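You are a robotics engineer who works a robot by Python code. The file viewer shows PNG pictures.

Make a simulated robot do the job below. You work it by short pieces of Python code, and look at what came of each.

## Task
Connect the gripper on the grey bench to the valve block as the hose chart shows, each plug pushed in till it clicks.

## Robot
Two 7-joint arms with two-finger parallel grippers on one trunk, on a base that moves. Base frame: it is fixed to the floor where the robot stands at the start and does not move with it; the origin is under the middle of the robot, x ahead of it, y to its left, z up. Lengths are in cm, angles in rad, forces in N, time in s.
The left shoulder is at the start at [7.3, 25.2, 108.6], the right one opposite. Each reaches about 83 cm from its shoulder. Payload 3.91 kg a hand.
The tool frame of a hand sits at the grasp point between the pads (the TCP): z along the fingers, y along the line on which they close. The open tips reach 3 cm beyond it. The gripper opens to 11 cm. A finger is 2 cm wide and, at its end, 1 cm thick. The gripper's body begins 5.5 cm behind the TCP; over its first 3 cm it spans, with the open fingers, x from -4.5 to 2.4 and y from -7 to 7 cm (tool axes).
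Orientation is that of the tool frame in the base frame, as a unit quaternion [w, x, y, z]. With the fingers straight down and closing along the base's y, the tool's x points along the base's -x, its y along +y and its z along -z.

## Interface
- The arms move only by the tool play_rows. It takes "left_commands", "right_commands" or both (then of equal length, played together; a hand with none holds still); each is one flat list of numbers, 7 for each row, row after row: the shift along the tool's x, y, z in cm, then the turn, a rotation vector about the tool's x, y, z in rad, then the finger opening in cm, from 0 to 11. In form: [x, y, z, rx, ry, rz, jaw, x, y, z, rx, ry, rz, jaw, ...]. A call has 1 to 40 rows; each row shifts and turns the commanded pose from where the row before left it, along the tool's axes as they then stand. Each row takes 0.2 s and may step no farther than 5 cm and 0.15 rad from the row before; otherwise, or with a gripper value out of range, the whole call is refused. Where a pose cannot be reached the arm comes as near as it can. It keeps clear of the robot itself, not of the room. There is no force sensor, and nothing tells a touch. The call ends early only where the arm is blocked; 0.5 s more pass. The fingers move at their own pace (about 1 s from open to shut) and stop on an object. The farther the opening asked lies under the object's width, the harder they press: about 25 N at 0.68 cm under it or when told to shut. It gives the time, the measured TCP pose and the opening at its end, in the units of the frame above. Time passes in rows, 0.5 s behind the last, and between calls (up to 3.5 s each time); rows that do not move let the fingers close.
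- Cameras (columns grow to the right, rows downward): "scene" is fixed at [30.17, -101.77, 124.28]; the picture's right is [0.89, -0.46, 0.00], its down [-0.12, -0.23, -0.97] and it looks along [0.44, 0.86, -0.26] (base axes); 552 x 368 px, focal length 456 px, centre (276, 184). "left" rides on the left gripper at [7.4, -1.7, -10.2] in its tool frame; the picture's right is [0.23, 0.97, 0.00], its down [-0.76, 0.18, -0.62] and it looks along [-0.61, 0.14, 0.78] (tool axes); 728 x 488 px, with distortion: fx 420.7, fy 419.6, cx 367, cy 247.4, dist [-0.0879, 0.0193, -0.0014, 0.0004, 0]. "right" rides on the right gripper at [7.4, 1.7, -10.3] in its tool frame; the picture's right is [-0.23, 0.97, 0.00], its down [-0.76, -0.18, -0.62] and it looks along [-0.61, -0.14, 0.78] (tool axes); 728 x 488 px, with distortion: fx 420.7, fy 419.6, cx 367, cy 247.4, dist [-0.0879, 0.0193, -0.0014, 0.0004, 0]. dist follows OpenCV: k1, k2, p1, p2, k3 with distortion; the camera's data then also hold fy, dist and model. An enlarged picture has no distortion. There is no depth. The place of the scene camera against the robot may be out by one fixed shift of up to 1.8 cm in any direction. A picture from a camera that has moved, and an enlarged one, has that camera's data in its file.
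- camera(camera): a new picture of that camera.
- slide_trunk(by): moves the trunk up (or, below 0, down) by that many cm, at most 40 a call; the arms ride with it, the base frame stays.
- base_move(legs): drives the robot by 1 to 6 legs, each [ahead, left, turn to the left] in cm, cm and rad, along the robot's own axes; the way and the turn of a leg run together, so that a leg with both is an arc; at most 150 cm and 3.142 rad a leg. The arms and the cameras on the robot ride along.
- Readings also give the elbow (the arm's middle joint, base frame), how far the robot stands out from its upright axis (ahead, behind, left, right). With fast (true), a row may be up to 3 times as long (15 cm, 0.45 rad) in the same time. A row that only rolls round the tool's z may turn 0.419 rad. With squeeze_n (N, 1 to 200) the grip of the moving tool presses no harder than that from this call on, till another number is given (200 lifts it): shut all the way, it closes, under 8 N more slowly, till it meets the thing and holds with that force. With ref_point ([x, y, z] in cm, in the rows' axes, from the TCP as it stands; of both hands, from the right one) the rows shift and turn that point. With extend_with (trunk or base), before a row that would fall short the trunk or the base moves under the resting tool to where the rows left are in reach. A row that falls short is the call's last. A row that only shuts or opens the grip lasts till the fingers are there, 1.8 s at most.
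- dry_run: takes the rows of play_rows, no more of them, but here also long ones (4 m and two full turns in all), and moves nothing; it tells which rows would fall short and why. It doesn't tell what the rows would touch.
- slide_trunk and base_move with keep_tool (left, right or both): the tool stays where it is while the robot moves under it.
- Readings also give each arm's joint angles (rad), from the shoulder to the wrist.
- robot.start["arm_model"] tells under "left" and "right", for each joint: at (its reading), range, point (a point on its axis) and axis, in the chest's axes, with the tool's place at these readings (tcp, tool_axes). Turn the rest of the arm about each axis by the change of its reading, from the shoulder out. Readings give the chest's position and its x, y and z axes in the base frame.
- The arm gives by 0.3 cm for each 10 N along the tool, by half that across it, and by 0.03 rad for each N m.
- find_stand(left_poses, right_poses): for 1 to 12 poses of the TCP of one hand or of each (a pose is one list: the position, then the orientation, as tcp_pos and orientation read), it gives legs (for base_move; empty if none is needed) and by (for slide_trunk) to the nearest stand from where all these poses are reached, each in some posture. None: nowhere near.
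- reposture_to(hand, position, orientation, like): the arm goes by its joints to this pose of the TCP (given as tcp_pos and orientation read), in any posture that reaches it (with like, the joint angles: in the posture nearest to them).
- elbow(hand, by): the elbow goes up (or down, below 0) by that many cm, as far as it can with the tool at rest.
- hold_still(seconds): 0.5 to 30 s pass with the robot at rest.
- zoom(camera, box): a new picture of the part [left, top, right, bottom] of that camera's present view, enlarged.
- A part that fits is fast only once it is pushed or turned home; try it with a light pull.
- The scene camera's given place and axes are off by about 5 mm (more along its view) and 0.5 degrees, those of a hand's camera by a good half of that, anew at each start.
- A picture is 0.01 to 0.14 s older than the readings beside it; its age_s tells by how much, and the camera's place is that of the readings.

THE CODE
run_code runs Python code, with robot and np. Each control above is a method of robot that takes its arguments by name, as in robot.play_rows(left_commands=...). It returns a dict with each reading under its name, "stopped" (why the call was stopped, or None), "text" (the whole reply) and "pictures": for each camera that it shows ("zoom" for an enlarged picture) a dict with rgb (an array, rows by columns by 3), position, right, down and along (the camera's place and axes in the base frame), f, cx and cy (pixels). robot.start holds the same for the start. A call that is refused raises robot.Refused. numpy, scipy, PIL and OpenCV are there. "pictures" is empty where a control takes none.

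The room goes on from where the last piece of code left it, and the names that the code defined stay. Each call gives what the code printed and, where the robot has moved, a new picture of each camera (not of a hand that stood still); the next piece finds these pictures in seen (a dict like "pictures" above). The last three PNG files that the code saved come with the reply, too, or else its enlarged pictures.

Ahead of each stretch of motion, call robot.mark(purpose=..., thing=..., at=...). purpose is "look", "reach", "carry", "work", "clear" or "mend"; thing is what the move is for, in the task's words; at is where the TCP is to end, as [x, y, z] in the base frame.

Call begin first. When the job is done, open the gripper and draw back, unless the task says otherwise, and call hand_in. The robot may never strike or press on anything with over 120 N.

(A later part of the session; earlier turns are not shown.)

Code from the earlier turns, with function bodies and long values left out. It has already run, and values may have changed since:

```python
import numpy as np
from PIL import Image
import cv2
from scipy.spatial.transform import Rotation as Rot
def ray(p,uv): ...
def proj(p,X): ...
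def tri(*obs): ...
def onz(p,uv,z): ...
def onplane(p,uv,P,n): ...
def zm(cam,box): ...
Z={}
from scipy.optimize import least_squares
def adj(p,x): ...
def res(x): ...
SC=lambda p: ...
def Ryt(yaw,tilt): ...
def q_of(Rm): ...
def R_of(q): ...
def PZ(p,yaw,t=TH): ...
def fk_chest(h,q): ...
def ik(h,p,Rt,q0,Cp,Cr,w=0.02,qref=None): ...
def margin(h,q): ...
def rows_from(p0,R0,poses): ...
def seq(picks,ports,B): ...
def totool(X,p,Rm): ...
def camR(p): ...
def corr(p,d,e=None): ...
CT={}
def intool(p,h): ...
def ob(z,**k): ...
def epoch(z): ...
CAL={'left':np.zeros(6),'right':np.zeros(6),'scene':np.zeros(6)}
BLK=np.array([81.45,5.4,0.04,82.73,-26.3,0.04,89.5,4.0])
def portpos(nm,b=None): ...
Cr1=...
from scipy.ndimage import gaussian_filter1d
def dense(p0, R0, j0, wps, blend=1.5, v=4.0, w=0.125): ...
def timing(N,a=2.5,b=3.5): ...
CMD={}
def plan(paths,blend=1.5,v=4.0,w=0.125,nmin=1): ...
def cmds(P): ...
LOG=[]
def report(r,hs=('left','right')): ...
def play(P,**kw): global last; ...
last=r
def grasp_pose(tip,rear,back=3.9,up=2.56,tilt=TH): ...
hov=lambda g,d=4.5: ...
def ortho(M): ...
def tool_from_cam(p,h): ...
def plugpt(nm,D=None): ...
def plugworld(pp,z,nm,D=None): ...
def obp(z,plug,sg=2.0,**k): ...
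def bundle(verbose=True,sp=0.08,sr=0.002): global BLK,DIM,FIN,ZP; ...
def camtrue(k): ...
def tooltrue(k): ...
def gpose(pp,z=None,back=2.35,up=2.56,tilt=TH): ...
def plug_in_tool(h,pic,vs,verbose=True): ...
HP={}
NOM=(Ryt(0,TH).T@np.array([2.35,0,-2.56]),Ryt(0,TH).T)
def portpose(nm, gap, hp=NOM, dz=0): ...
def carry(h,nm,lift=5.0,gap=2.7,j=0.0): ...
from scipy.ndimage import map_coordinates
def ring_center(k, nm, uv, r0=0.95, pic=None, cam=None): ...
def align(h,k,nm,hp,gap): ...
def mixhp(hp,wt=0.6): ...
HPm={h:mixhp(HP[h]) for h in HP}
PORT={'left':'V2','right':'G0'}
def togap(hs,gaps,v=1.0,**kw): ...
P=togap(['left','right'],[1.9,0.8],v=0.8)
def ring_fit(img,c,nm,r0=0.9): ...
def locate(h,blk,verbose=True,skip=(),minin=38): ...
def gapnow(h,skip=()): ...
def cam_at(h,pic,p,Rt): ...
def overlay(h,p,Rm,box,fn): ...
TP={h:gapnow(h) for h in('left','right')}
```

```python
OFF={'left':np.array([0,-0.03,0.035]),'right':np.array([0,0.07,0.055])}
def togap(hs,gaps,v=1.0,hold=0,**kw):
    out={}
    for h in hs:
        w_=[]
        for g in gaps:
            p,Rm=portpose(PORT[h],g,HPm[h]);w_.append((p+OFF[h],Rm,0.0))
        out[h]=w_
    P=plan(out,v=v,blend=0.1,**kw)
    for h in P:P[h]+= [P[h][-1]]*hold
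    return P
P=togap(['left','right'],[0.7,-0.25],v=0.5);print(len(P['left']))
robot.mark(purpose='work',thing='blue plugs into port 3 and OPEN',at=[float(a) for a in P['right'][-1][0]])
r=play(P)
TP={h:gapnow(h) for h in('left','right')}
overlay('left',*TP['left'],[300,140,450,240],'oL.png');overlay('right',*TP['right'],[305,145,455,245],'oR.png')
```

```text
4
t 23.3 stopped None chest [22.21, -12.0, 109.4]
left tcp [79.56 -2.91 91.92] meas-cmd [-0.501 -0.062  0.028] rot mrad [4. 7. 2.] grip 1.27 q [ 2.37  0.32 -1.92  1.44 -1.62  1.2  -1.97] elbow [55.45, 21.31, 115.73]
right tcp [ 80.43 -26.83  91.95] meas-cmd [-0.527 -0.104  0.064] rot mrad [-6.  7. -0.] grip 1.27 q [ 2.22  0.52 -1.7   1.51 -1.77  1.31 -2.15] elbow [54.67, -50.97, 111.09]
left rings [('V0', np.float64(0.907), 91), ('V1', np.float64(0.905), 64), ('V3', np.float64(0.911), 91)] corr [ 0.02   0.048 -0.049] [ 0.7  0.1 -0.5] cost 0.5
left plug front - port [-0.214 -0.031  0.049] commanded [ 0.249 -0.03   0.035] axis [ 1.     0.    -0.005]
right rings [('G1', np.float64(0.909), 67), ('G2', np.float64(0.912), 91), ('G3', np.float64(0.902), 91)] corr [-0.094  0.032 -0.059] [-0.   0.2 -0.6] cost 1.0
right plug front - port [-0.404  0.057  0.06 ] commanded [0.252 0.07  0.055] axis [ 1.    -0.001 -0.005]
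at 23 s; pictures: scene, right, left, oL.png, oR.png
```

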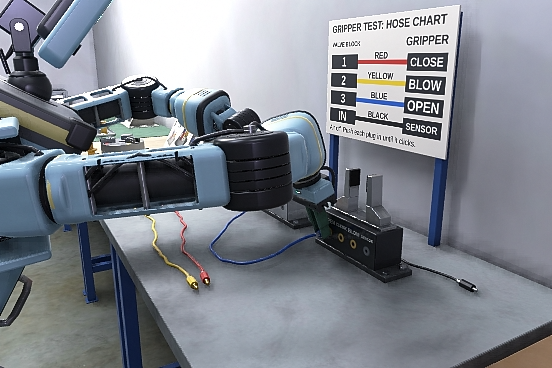

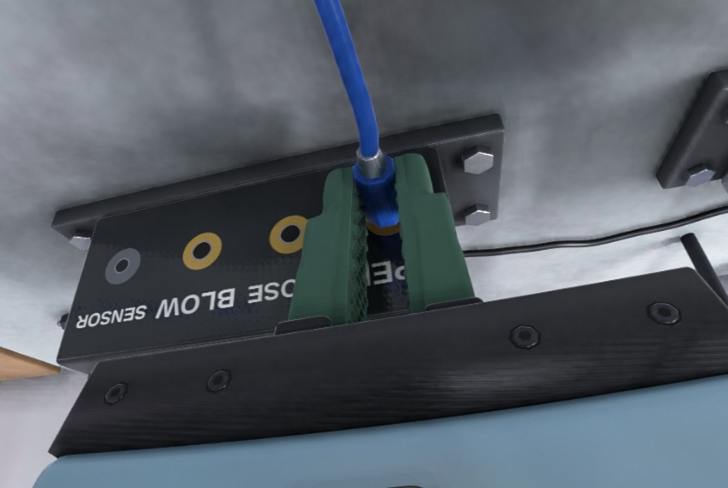

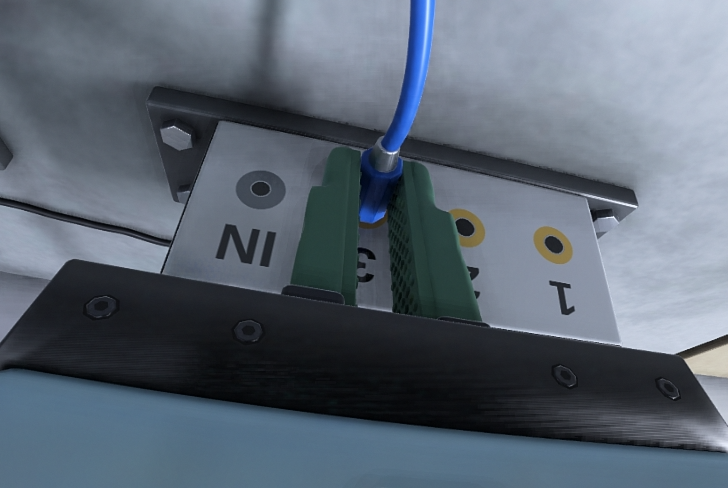

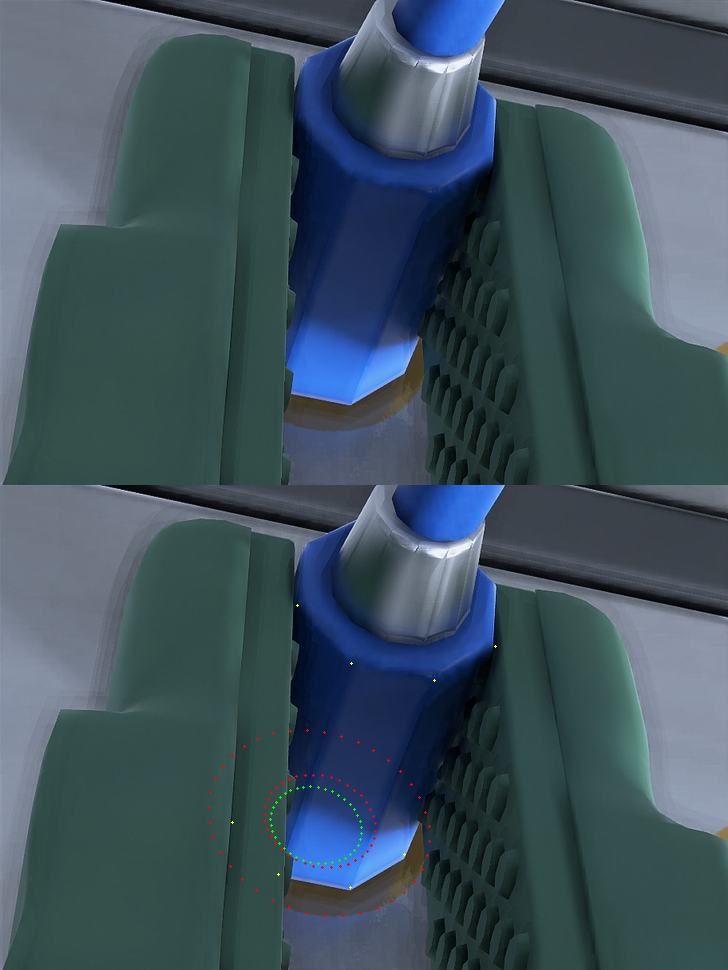

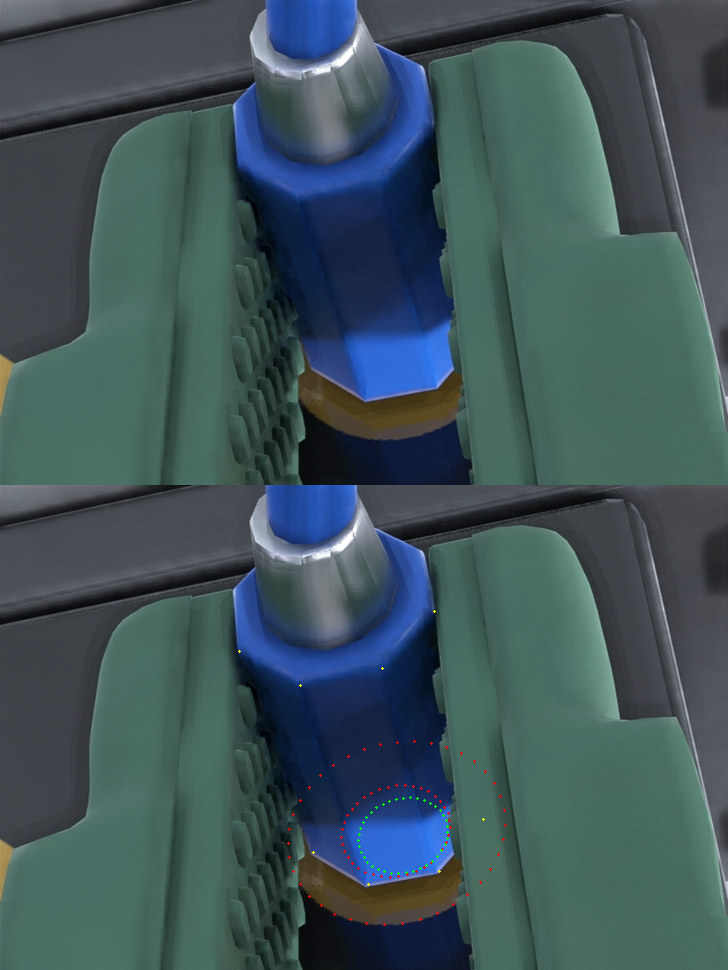

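```python
def togap2(gs,v=0.4,hold=0):
    P=plan({h:[(portpose(PORT[h],g,HPm[h])[0]+OFF[h],portpose(PORT[h],g,HPm[h])[1],0.0)] for h,g in gs.items()},v=v)
    for h in P:P[h]+= [P[h][-1]]*hold
    return P
P=togap2({'left':-0.65,'right':-0.8});print(len(P['left']))
r=play(P)
TP={h:gapnow(h) for h in('left','right')}
overlay('left',*TP['left'],[300,140,450,240],'oL.png');overlay('right',*TP['right'],[305,145,455,245],'oR.png')
```

```text
2
t 23.8 stopped None chest [22.02, -11.89, 109.4]
left tcp [79.79 -2.79 91.94] meas-cmd [-0.67   0.044  0.048] rot mrad [ 4. 14. -0.] grip 1.27 q [ 2.36  0.32 -1.92  1.43 -1.61  1.21 -1.98] elbow [55.59, 21.12, 115.52]
right tcp [ 80.56 -26.72  91.92] meas-cmd [-0.947 -0.013  0.034] rot mrad [-6. 11. -0.] grip 1.27 q [ 2.22  0.51 -1.7   1.48 -1.76  1.31 -2.17] elbow [54.95, -50.37, 111.16]
left rings [('V0', np.float64(0.9), 91), ('V1', np.float64(0.899), 63), ('V3', np.float64(0.904), 91)] corr [-0.07   0.012 -0.046] [ 0.6  0.2 -0.4] cost 0.5
left plug front - port [-0.115 -0.031  0.057] commanded [ 0.649 -0.03   0.035] axis [ 1.    -0.001 -0.009]
right rings [('G1', np.float64(0.914), 73), ('G2', np.float64(0.917), 90), ('G3', np.float64(0.905), 91)] corr [-0.039 -0.059  0.002] [-0.3  0.  -0.3] cost 0.5
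right plug front - port [-0.154  0.064  0.082] commanded [0.802 0.07  0.055] axis [ 1.    -0.001 -0.008]
at 24 s; pictures: scene, oL.png, oR.png
```

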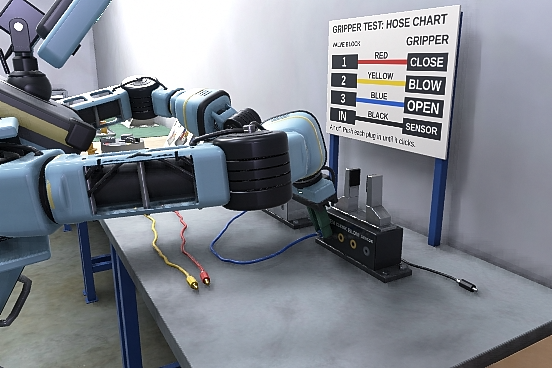

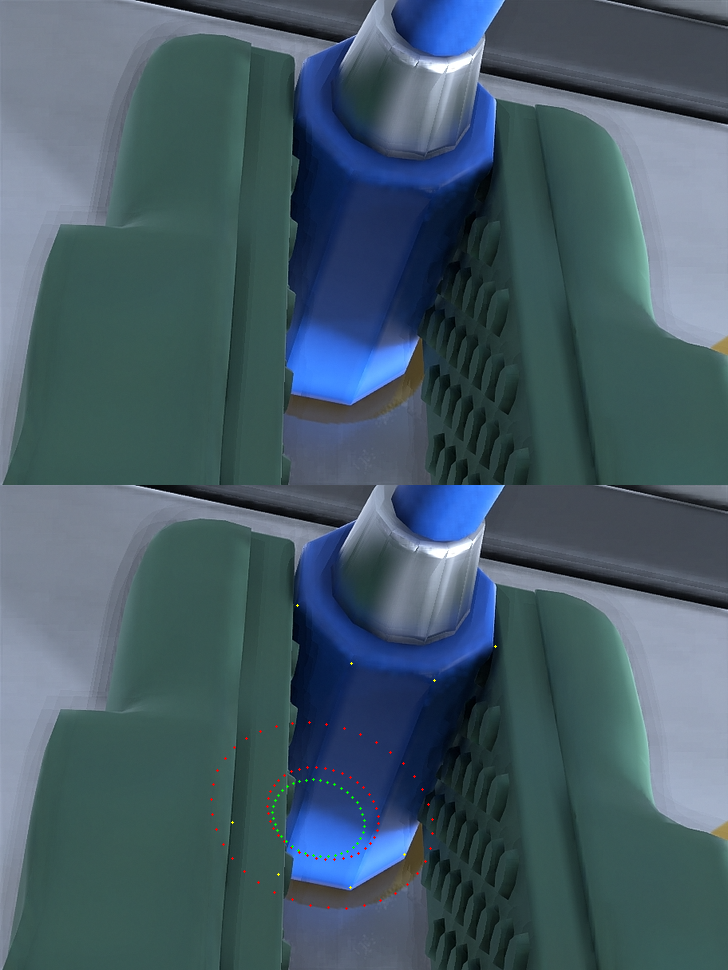

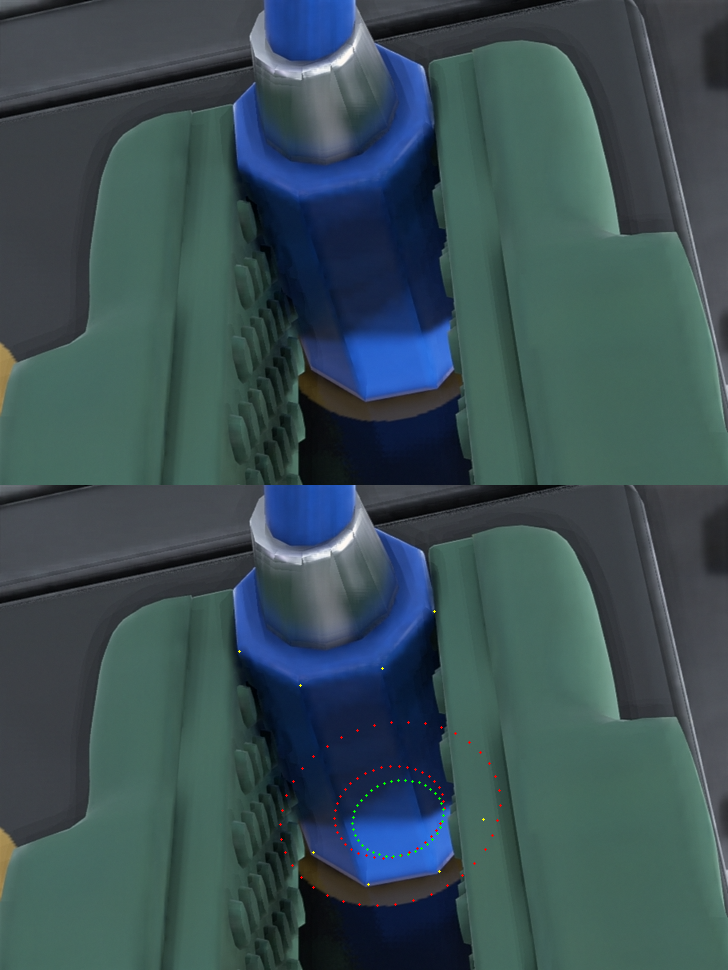

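```python
P=togap2({'left':-0.88,'right':-1.03});print(len(P['left']))
r=play(P)
TP={h:gapnow(h) for h in('left','right')}
overlay('left',*TP['left'],[300,140,450,240],'oL.png');overlay('right',*TP['right'],[305,145,455,245],'oR.png')
print(r['robot x, y, heading'],r['chest axes'])
```

```text
1
t 24.2 stopped None chest [21.89, -11.85, 109.36]
left tcp [79.8  -2.8  91.95] meas-cmd [-0.89   0.026  0.058] rot mrad [ 6. 16.  0.] grip 1.27 q [ 2.36  0.31 -1.92  1.42 -1.61  1.21 -1.99] elbow [55.62, 21.36, 115.55]
right tcp [ 80.57 -26.72  91.94] meas-cmd [-1.167 -0.021  0.054] rot mrad [-8. 15. -0.] grip 1.27 q [ 2.21  0.5  -1.69  1.47 -1.75  1.32 -2.17] elbow [54.66, -50.45, 111.57]
left rings [('V0', np.float64(0.903), 91), ('V1', np.float64(0.902), 64), ('V3', np.float64(0.906), 91)] corr [-0.04  -0.034 -0.065] [ 0.6  0.2 -0.6] cost 0.6
left plug front - port [-0.115 -0.031  0.059] commanded [ 0.879 -0.03   0.035] axis [ 1.    -0.001 -0.01 ]
right rings [('G1', np.float64(0.918), 72), ('G2', np.float64(0.921), 90), ('G3', np.float64(0.91), 91)] corr [ 0.03  -0.034  0.009] [-0.2 -0.1  0.1] cost 0.3
right plug front - port [-0.134  0.058  0.076] commanded [1.032 0.07  0.055] axis [ 1.    -0.001 -0.011]
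[16.71, -11.79, 0.007] [[0.8605, 0.0042, -0.5094], [-0.0049, 1.0, 0.0], [0.5094, 0.0025, 0.8605]]
at 24 s; pictures: scene, oL.png, oR.png
```

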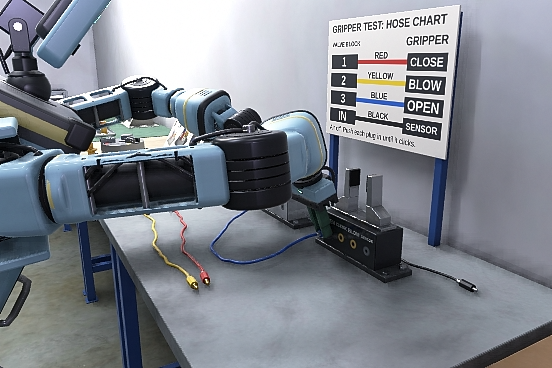

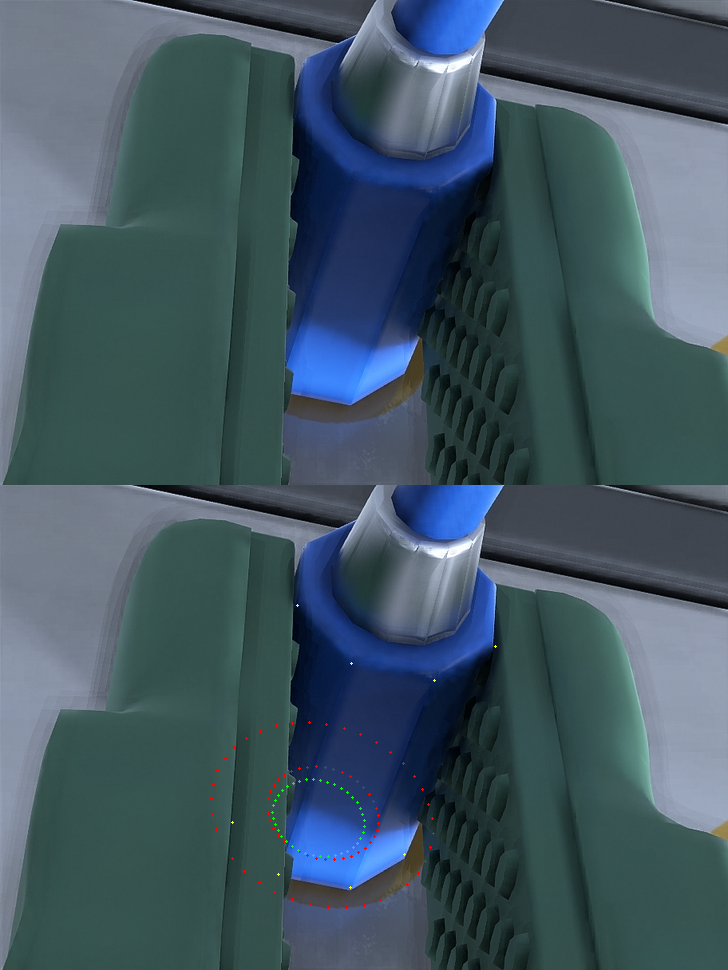

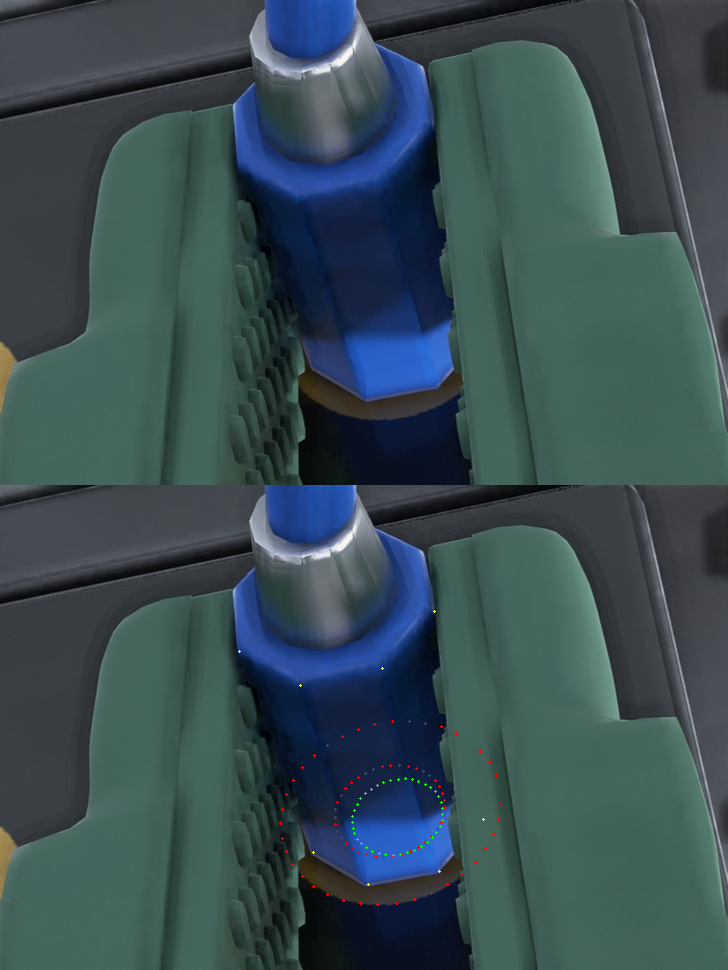

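```python
P=togap2({'left':0.7,'right':0.7},v=0.8);print(len(P['left']))
robot.mark(purpose='work',thing='light pull on the blue plugs',at=[float(a) for a in P['right'][-1][0]])
r=play(P)
TP={h:gapnow(h) for h in('left','right')}
overlay('left',*TP['left'],[300,140,450,240],'oL.png');overlay('right',*TP['right'],[305,145,455,245],'oR.png')
```

```text
4
t 25.3 stopped None chest [22.75, -11.91, 109.48]
left tcp [79.7  -2.89 91.91] meas-cmd [ 0.589 -0.009  0.018] rot mrad [ -2. -13.   1.] grip 1.27 q [ 2.37  0.34 -1.92  1.48 -1.65  1.19 -1.93] elbow [55.5, 21.84, 115.74]
right tcp [ 80.45 -26.79  91.84] meas-cmd [ 0.442 -0.032 -0.046] rot mrad [ -2. -15.   1.] grip 1.27 q [ 2.22  0.54 -1.7   1.54 -1.79  1.3  -2.12] elbow [54.39, -51.62, 111.3]
left rings [('V0', np.float64(0.905), 91), ('V1', np.float64(0.904), 62), ('V3', np.float64(0.909), 91)] corr [-0.034  0.061  0.011] [0.2 0.  0.1] cost 0.3
left plug front - port [-0.128 -0.027  0.028] commanded [-0.701 -0.03   0.035] axis [1.    0.    0.008]
right rings [('G1', np.float64(0.916), 69), ('G2', np.float64(0.918), 90), ('G3', np.float64(0.907), 91)] corr [-0.049 -0.044  0.041] [-0.2  0.  -0.7] cost 0.7
right plug front - port [-0.228  0.052  0.05 ] commanded [-0.698  0.07   0.055] axis [1.   0.   0.01]
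at 25 s; pictures: scene, oL.png, oR.png
```

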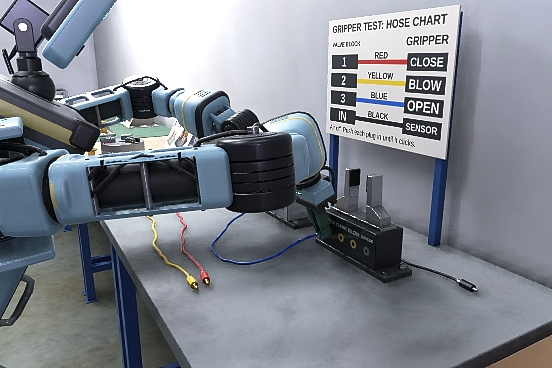

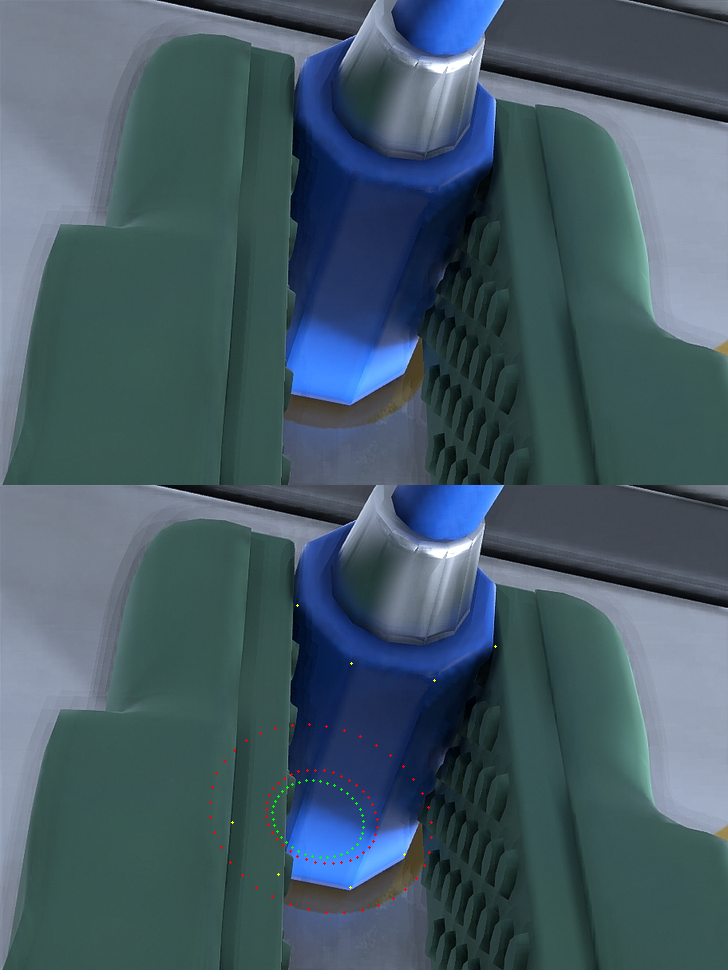

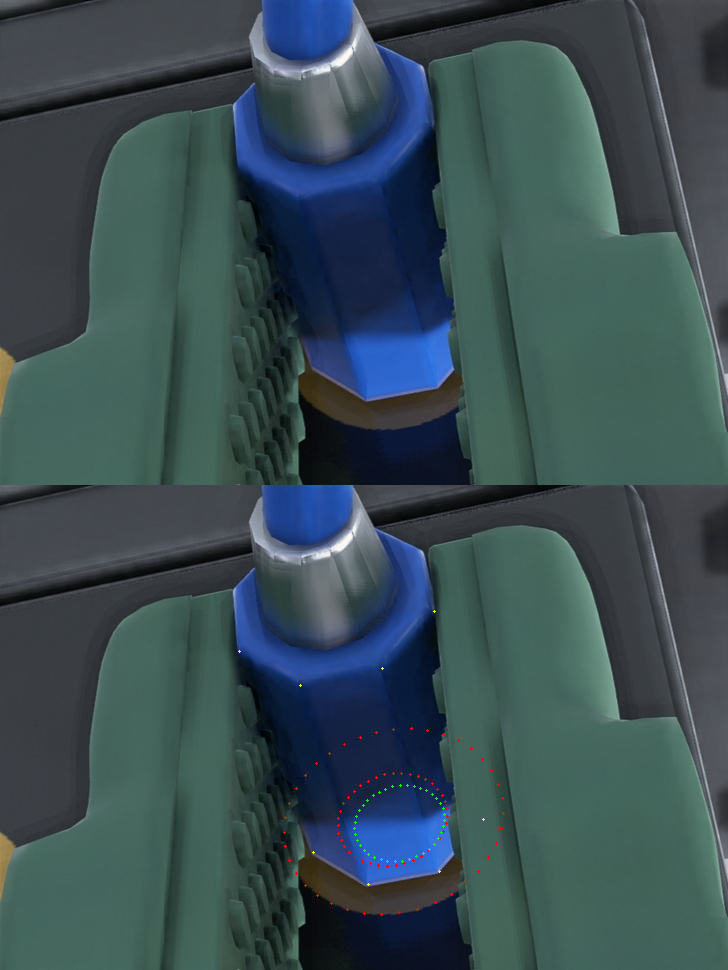

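```python
P=togap2({'left':0.15,'right':0.85},v=0.5);print(len(P['left']))
r=play(P)
TP={h:gapnow(h) for h in('left','right')}
overlay('right',*TP['right'],[305,145,455,245],'oR.png')
```

```text
2
t 26.1 stopped None chest [22.55, -11.96, 109.48]
left tcp [79.72 -2.89 91.95] meas-cmd [ 0.059 -0.028  0.058] rot mrad [ 2. -3.  3.] grip 1.27 q [ 2.37  0.33 -1.92  1.46 -1.64  1.2  -1.95] elbow [55.57, 21.69, 115.8]
right tcp [ 80.22 -26.9   91.85] meas-cmd [ 0.362 -0.136 -0.036] rot mrad [ -1. -15.  -1.] grip 1.27 q [ 2.22  0.54 -1.7   1.55 -1.79  1.3  -2.12] elbow [54.13, -51.1, 111.2]
left rings [('V0', np.float64(0.904), 91), ('V1', np.float64(0.902), 63), ('V3', np.float64(0.907), 91)] corr [-0.044  0.002 -0.046] [ 0.4  0.1 -0.4] cost 0.3
left plug front - port [-0.129 -0.028  0.037] commanded [-0.151 -0.03   0.035] axis [1.    0.    0.002]
right rings [('G1', np.float64(0.914), 65), ('G2', np.float64(0.917), 90), ('G3', np.float64(0.906), 91)] corr [-0.057 -0.005 -0.042] [ 0.1  0.1 -0.5] cost 0.4
right plug front - port [-0.502  0.043  0.036] commanded [-0.848  0.07   0.055] axis [ 1.   -0.    0.01]
at 26 s; pictures: scene, oR.png
```

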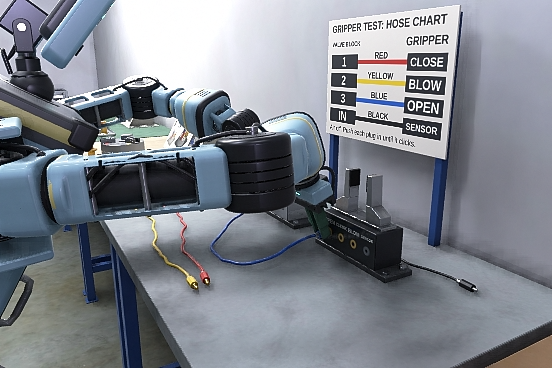

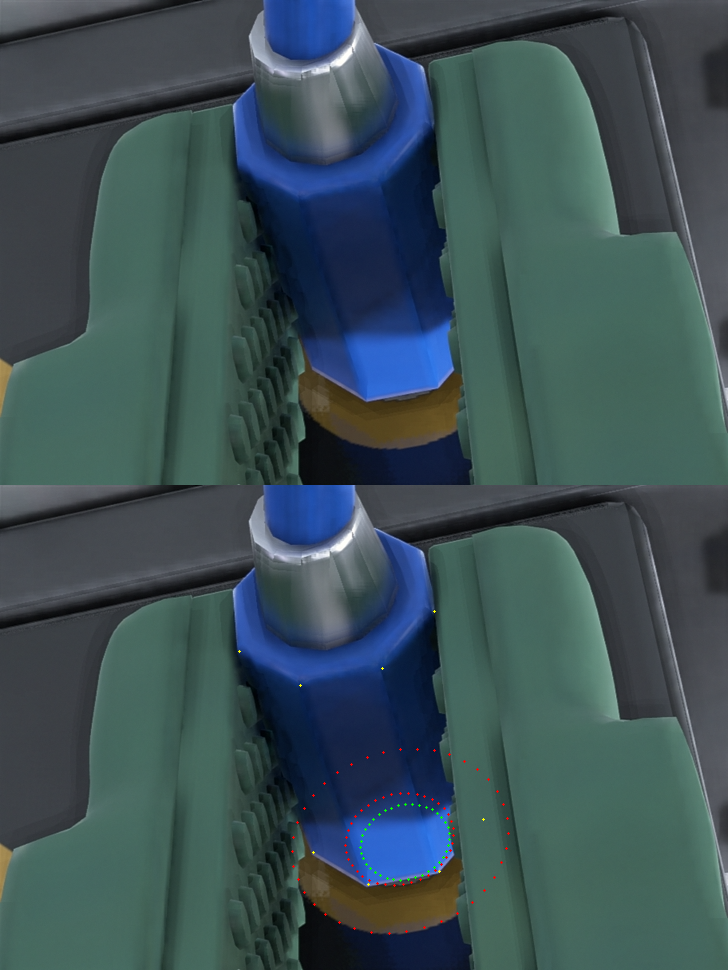

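```python
def pushpose(h,g,pitch=0.0,yaw=0.0,jaw=0.0):
    p,Rm=portpose(PORT[h],g,HPm[h]);p=p+OFF[h];c=p+Rm@(HPm[h][0]+HPm[h][1]@[0.7,0,0])
    D=Rot.from_rotvec([0,-pitch,yaw]).as_matrix()
    return c+D@(p-c),D@Rm,jaw
P=plan({'left':[(CMD['left'][0],CMD['left'][1],2.6)],'right':[pushpose('right',0.1),pushpose('right',-1.05,0.015)]},v=0.5,blend=0.05)
P['left']=[(a,b,2.6) for a,b,_ in P['left']];print(len(P['left']))
robot.mark(purpose='work',thing='blue plug into OPEN',at=[float(a) for a in P['right'][-1][0]])
r=play(P)
TP={h:gapnow(h) for h in('right',)}
overlay('right',*TP['right'],[305,145,455,245],'oR.png')
```

```text
7
t 28.7 stopped None chest [22.01, -11.99, 109.49]
left tcp [79.73 -2.79 91.83] meas-cmd [ 0.069  0.072 -0.062] rot mrad [ 2. -5.  3.] grip 2.58 q [ 2.36  0.33 -1.92  1.44 -1.64  1.2  -1.96] elbow [55.66, 21.61, 115.7]
right tcp [ 80.59 -26.74  92.  ] meas-cmd [-1.13  -0.042  0.16 ] rot mrad [-2. 28. -1.] grip 1.27 q [ 2.21  0.51 -1.69  1.48 -1.76  1.32 -2.16] elbow [54.64, -50.48, 111.21]
right rings [('G1', np.float64(0.91), 73), ('G2', np.float64(0.913), 91), ('G3', np.float64(0.902), 91)] corr [-0.046 -0.049 -0.01 ] [ 0.2  0.1 -0.6] cost 0.5
right plug front - port [-0.142  0.055  0.076] commanded [1.052 0.07  0.045] axis [ 1.    -0.002 -0.003]
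at 29 s; pictures: scene, right, left, oR.png
```

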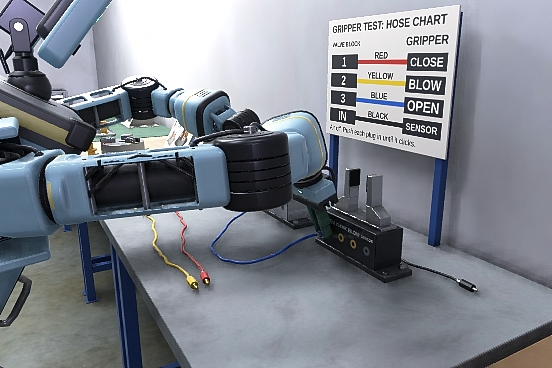

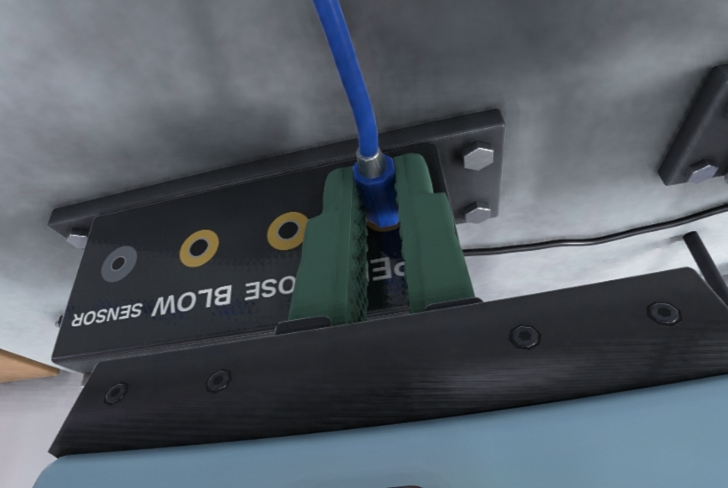

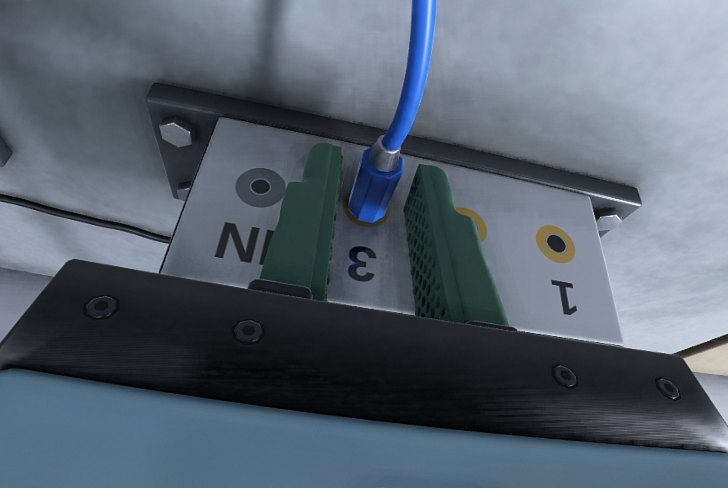

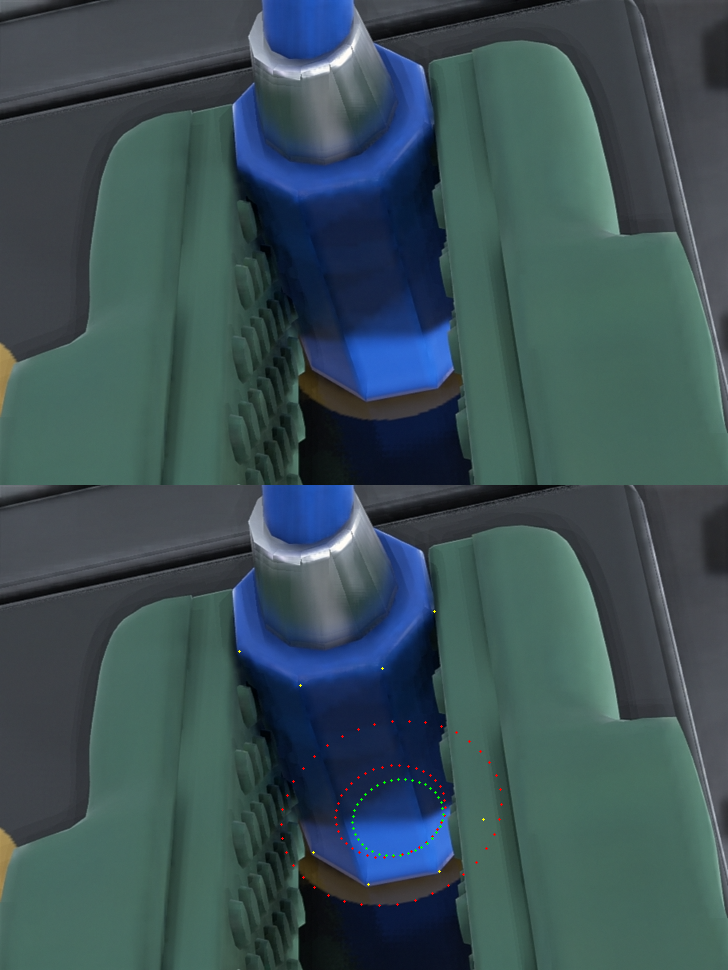

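```python
for c,rr in LOG[2:]:
    ca=np.array(rr['chest axes']);s=''
    for h in('left','right'):
        a,b,_,_=fk_chest(h,rr[h+'_joint angles']);d=Cr1@a+np.array([22.35,-11.88,109.5])-c[h][0]
        s+=' | %s arm-only %s rot %s'%(h[0],d.round(2),(Rot.from_matrix(ortho(Cr1@b)@c[h][1].T).as_rotvec()*1000).round(0))
    print(rr['time_s'],rr['chest position'],'pitch %.1f'%((np.arctan2(-ca[0,2]+ca[2,0],ca[0,0]+ca[2,2])-0.5373)*1000),ca[1,0],ca[1,2],s)
a=zm('left',[310,140,436,240]);b=zm('right',[320,160,446,260]);c=zm('scene',[290,205,360,252])
```

```text
20.7 [22.44, -11.95, 109.65] pitch -0.0 -0.005 -0.0001  | l arm-only [-0.11  0.09  0.01] rot [-3. -1. -1.] | r arm-only [-0.02 -0.04 -0.  ] rot [-0. -4. -2.]
22.1 [22.14, -11.98, 109.47] pitch -1.0 -0.0049 0.0  | l arm-only [-0.02  0.07 -0.03] rot [-1.  5.  0.] | r arm-only [-0.28  0.09 -0.01] rot [-2. -1.  1.]
23.3 [22.21, -12.0, 109.4] pitch -0.7 -0.005 0.0  | l arm-only [-0.29  0.03  0.02] rot [3. 9. 1.] | r arm-only [-0.48  0.01  0.07] rot [-4.  6.  0.]
23.8 [22.02, -11.89, 109.4] pitch -1.9 -0.0049 0.0  | l arm-only [-0.44  0.05 -0.02] rot [ 4. 14.  1.] | r arm-only [-0.67 -0.01 -0.05] rot [-7. 13.  0.]
24.2 [21.89, -11.85, 109.36] pitch -2.8 -0.0049 0.0  | l arm-only [-0.62  0.02 -0.11] rot [ 7. 20. -1.] | r arm-only [-0.82 -0.04 -0.11] rot [-7. 20.  1.]
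25.3 [22.75, -11.91, 109.48] pitch 2.9 -0.0052 -0.0001  | l arm-only [0.3  0.06 0.16] rot [  1. -17.  -1.] | r arm-only [ 0.17 -0.07  0.13] rot [  0. -17.  -0.]
26.1 [22.55, -11.96, 109.48] pitch 2.0 -0.0051 -0.0001  | l arm-only [-0.05  0.04  0.17] rot [ 4. -5.  0.] | r arm-only [ 0.19 -0.08  0.11] rot [ -0. -15.  -1.]
28.7 [22.01, -11.99, 109.49] pitch -1.5 -0.0048 0.0004  | l arm-only [ 0.3   0.11 -0.09] rot [ 2. -3.  1.] | r arm-only [-0.92 -0.06  0.01] rot [-3. 31. -4.]
at 29 s; pictures: 160_zoom.png, 161_zoom.png, 162_zoom.png
```

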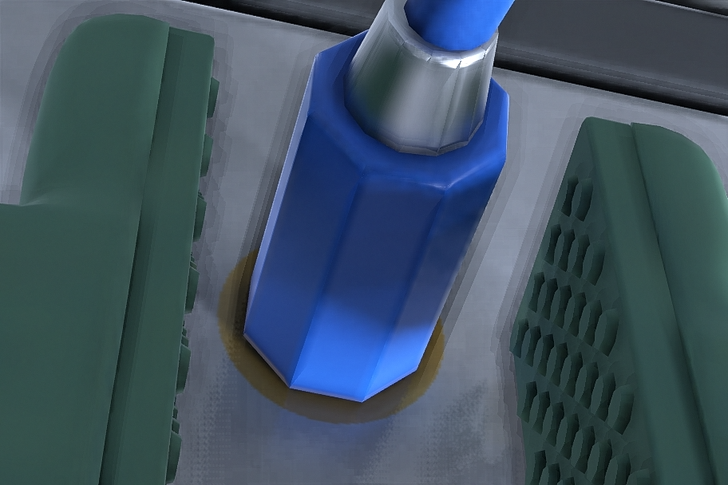

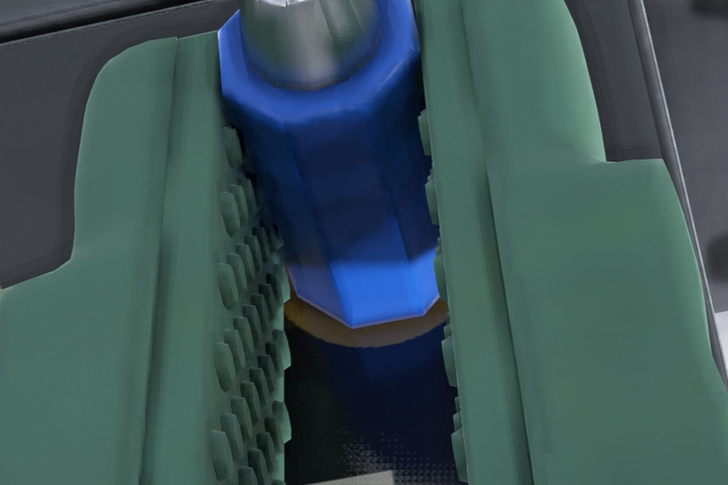

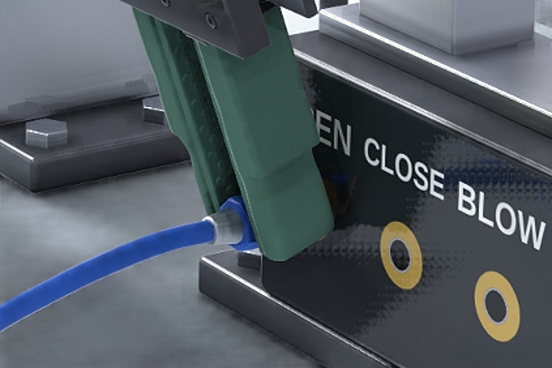

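```python
P=plan({'right':[pushpose('right',0.45,-0.012)]},v=0.7);print(len(P['right']))
robot.mark(purpose='work',thing='light pull on the blue plug in OPEN',at=[float(a) for a in P['right'][-1][0]])
r=play(P)
TP={h:gapnow(h) for h in('right',)}
overlay('right',*TP['right'],[305,145,455,245],'oR.png');print(r['chest axes'])
```

```text
4
t 29.8 stopped None chest [22.6, -11.84, 109.45]
right tcp [ 80.55 -26.76  91.97] meas-cmd [ 0.262 -0.01   0.048] rot mrad [  5. -11.  -2.] grip 1.27 q [ 2.21  0.53 -1.69  1.52 -1.78  1.31 -2.14] elbow [54.84, -51.06, 111.22]
right rings [('G1', np.float64(0.92), 71), ('G2', np.float64(0.923), 90), ('G3', np.float64(0.913), 91)] corr [ 0.008 -0.062 -0.008] [-0.3 -0.   0.1] cost 0.5
right plug front - port [-0.136  0.044  0.057] commanded [-0.448  0.07   0.063] axis [ 1.    -0.001 -0.006]
[[0.8581, 0.0047, -0.5135], [-0.0055, 1.0, 0.0], [0.5135, 0.0028, 0.8581]]
at 30 s; pictures: scene, left, oR.png
```

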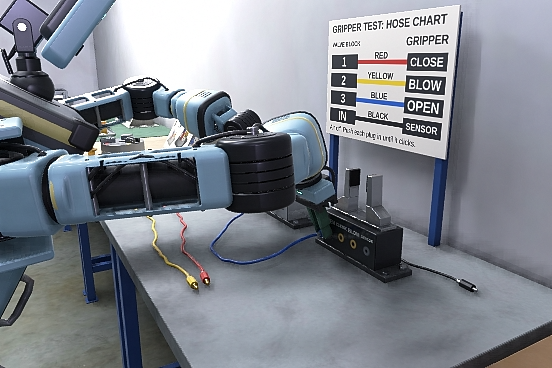

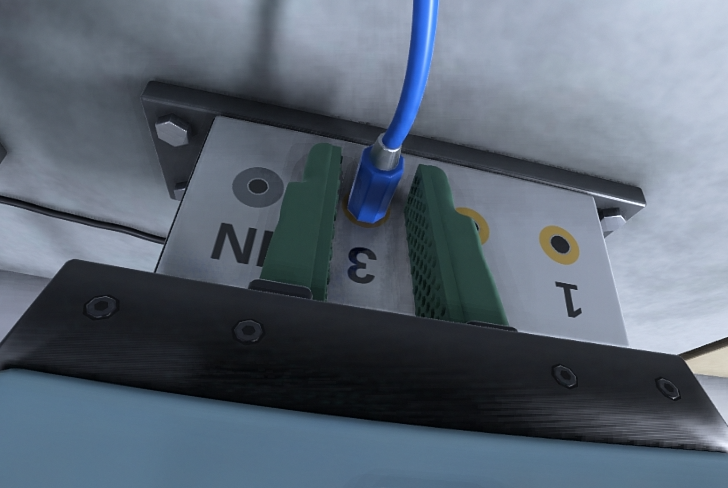

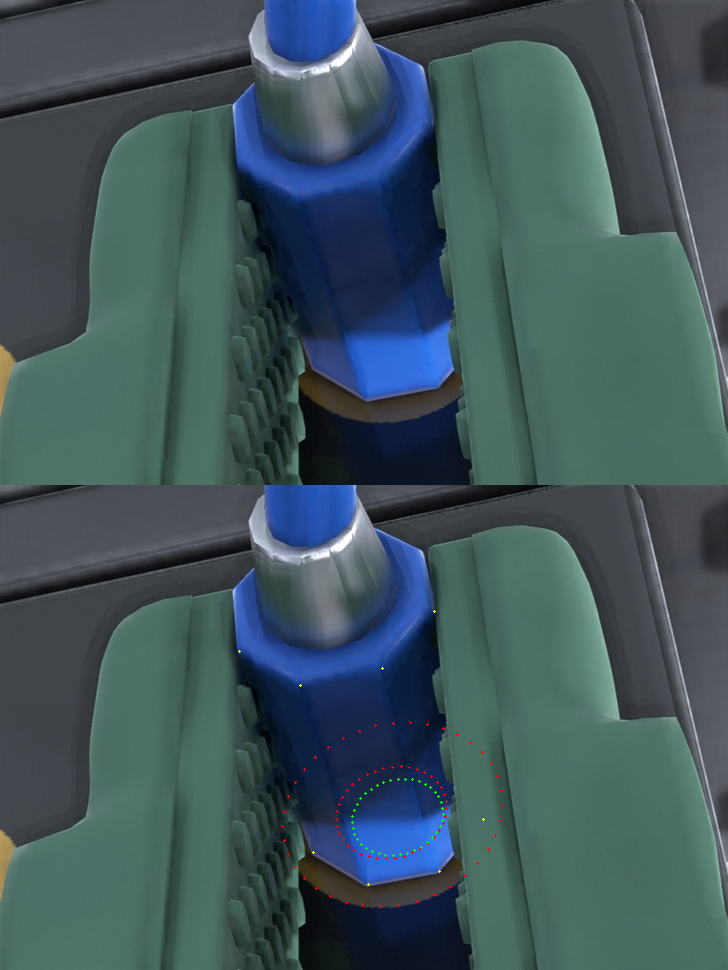

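```python
P=plan({'right':[pushpose('right',0.70,-0.018)]},v=0.7);print(len(P['right']))
r=play(P)
TP={h:gapnow(h) for h in('right',)}
overlay('right',*TP['right'],[305,145,455,245],'oR.png');print(r['chest axes'],r['left_tcp_pos'])
```

```text
1
t 30.6 stopped None chest [22.59, -11.84, 109.45]
right tcp [ 80.32 -26.81  92.09] meas-cmd [ 0.266 -0.052  0.15 ] rot mrad [  3. -13.   6.] grip 1.27 q [ 2.22  0.53 -1.68  1.52 -1.77  1.31 -2.15] elbow [54.38, -51.11, 111.28]
right rings [('G1', np.float64(0.92), 67), ('G2', np.float64(0.923), 90), ('G3', np.float64(0.914), 91)] corr [ 0.012 -0.081 -0.065] [0.3 0.1 0.3] cost 0.9
right plug front - port [-0.346  0.048  0.076] commanded [-0.697  0.07   0.068] axis [ 1.     0.004 -0.009]
[[0.858, 0.0043, -0.5137], [-0.005, 1.0, 0.0], [0.5136, 0.0026, 0.858]] [80.13, -2.79, 91.68]
at 31 s; pictures: scene, oR.png
```

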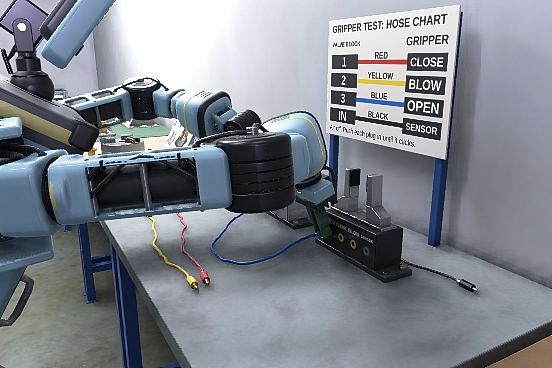

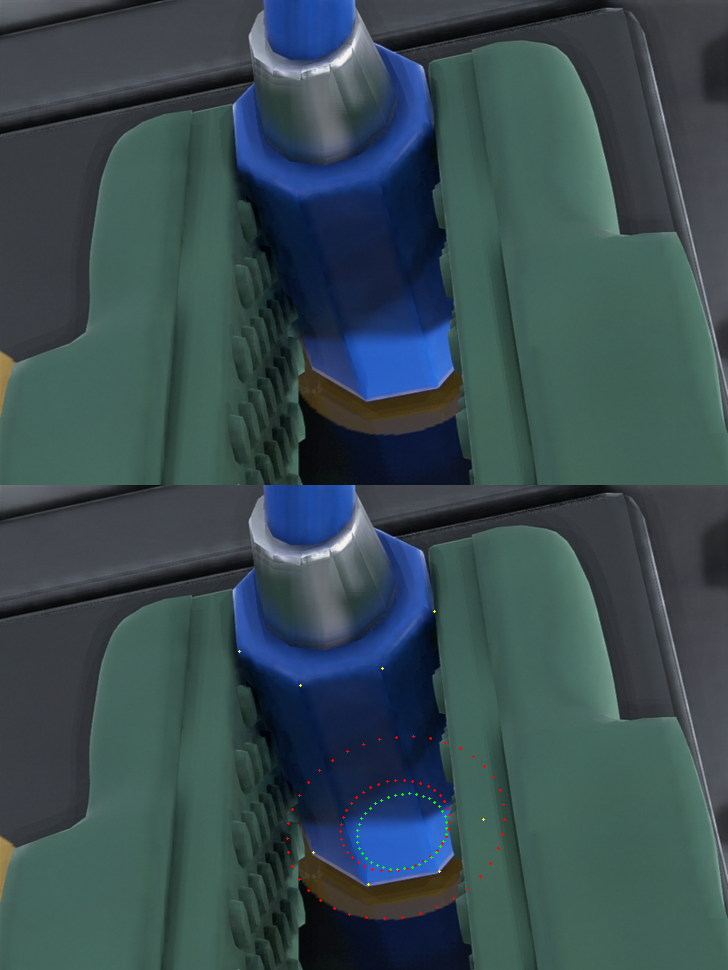

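```python
pl,Rl=locate('left','V',skip=('V2',))
print(pl,CMD['left'][0])
z=zm('left',[310,140,436,240]);Z['l9_b']=z
c=cam_at('left',z,pl,Rl);Rb=Rot.from_rotvec([0,0,BLK[2]]).as_matrix()
im=np.ascontiguousarray(z['rgb'].copy());th=np.linspace(0,2*np.pi,60)
for u in proj(c,[portpos('V2')+Rb@[0,.9*np.cos(t),.9*np.sin(t)] for t in th]):cv2.circle(im,(int(u[0]),int(u[1])),1,(255,0,0),-1)
for g,col in((0,(0,255,0)),(0.15,(255,255,0))):
    for u in proj(c,[portpos('V2')+Rb@(plugpt(k)-[g,0,0]) for k in('ftl','ftr','ful','fur','rtl','rtr','rul','rur','rdl','rdr')]):cv2.circle(im,(int(u[0]),int(u[1])),1,col,-1)
Image.fromarray(im[20:470,180:560]).resize((1140,1350),Image.BICUBIC).save('oL.png')
```

```text
left rings [('V0', np.float64(0.902), 91), ('V1', np.float64(0.904), 48), ('V3', np.float64(0.905), 91)] corr [-0.068  0.074 -0.013] [ 0.8  0.1 -0.4] cost 0.8
[80.035 -2.813 91.65 ] [79.661 -2.862 91.892]
at 31 s; pictures: oL.png
```

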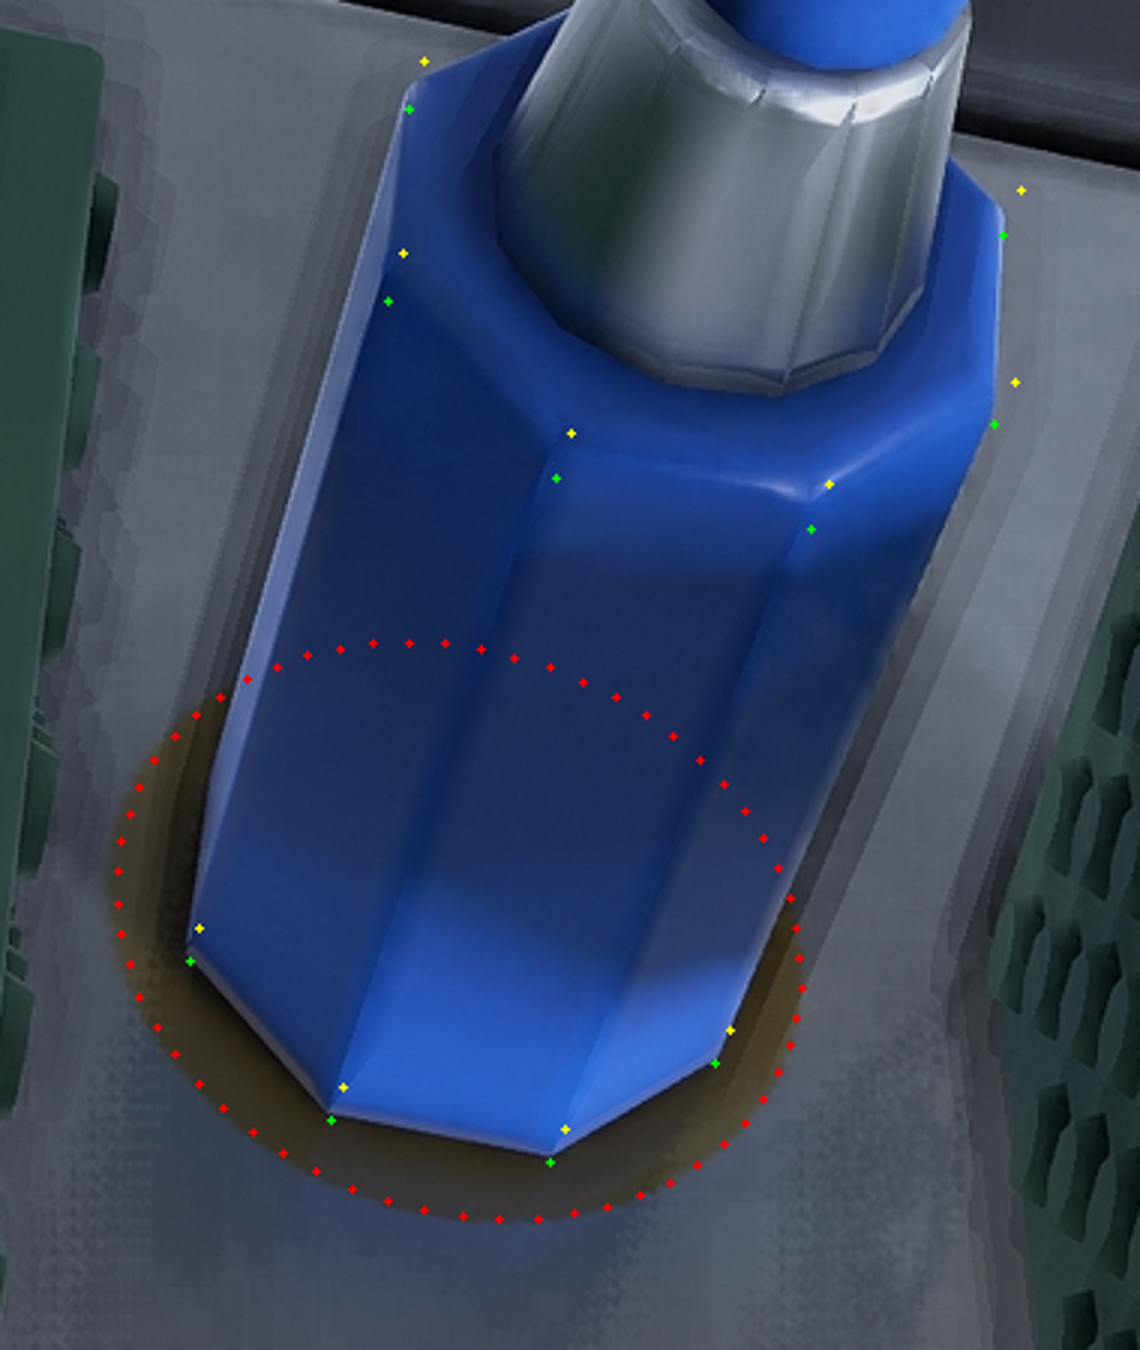

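```python
P=plan({'right':[pushpose('right',0.1),pushpose('right',-1.05,0.018)]},v=0.6,blend=0.05);print(len(P['right']))
robot.mark(purpose='mend',thing='blue plug into OPEN again',at=[float(a) for a in P['right'][-1][0]])
r=play(P)
TP={h:gapnow(h) for h in('right',)}
overlay('right',*TP['right'],[305,145,455,245],'oR.png');print(r['chest axes'],r['left_tcp_pos'])
Z['s9_p']=zm('scene',[160,245,252,306])
```

```text
5
t 31.8 stopped None chest [22.04, -11.85, 109.43]
right tcp [ 80.69 -26.89  91.9 ] meas-cmd [-1.022 -0.192  0.069] rot mrad [-6. 29. -2.] grip 1.27 q [ 2.21  0.51 -1.69  1.48 -1.77  1.32 -2.16] elbow [54.89, -50.36, 111.14]
right rings [('G1', np.float64(0.912), 73), ('G2', np.float64(0.914), 91), ('G3', np.float64(0.904), 91)] corr [-0.043  0.077  0.014] [-0.6  0.  -0.2] cost 0.7
right plug front - port [-0.134  0.048  0.068] commanded [1.053 0.07  0.042] axis [ 1.    -0.001 -0.002]
[[0.8598, 0.0041, -0.5106], [-0.0046, 1.0, 0.0003], [0.5106, 0.0021, 0.8598]] [79.78, -2.87, 91.84]
at 32 s; pictures: scene, left, oR.png
```

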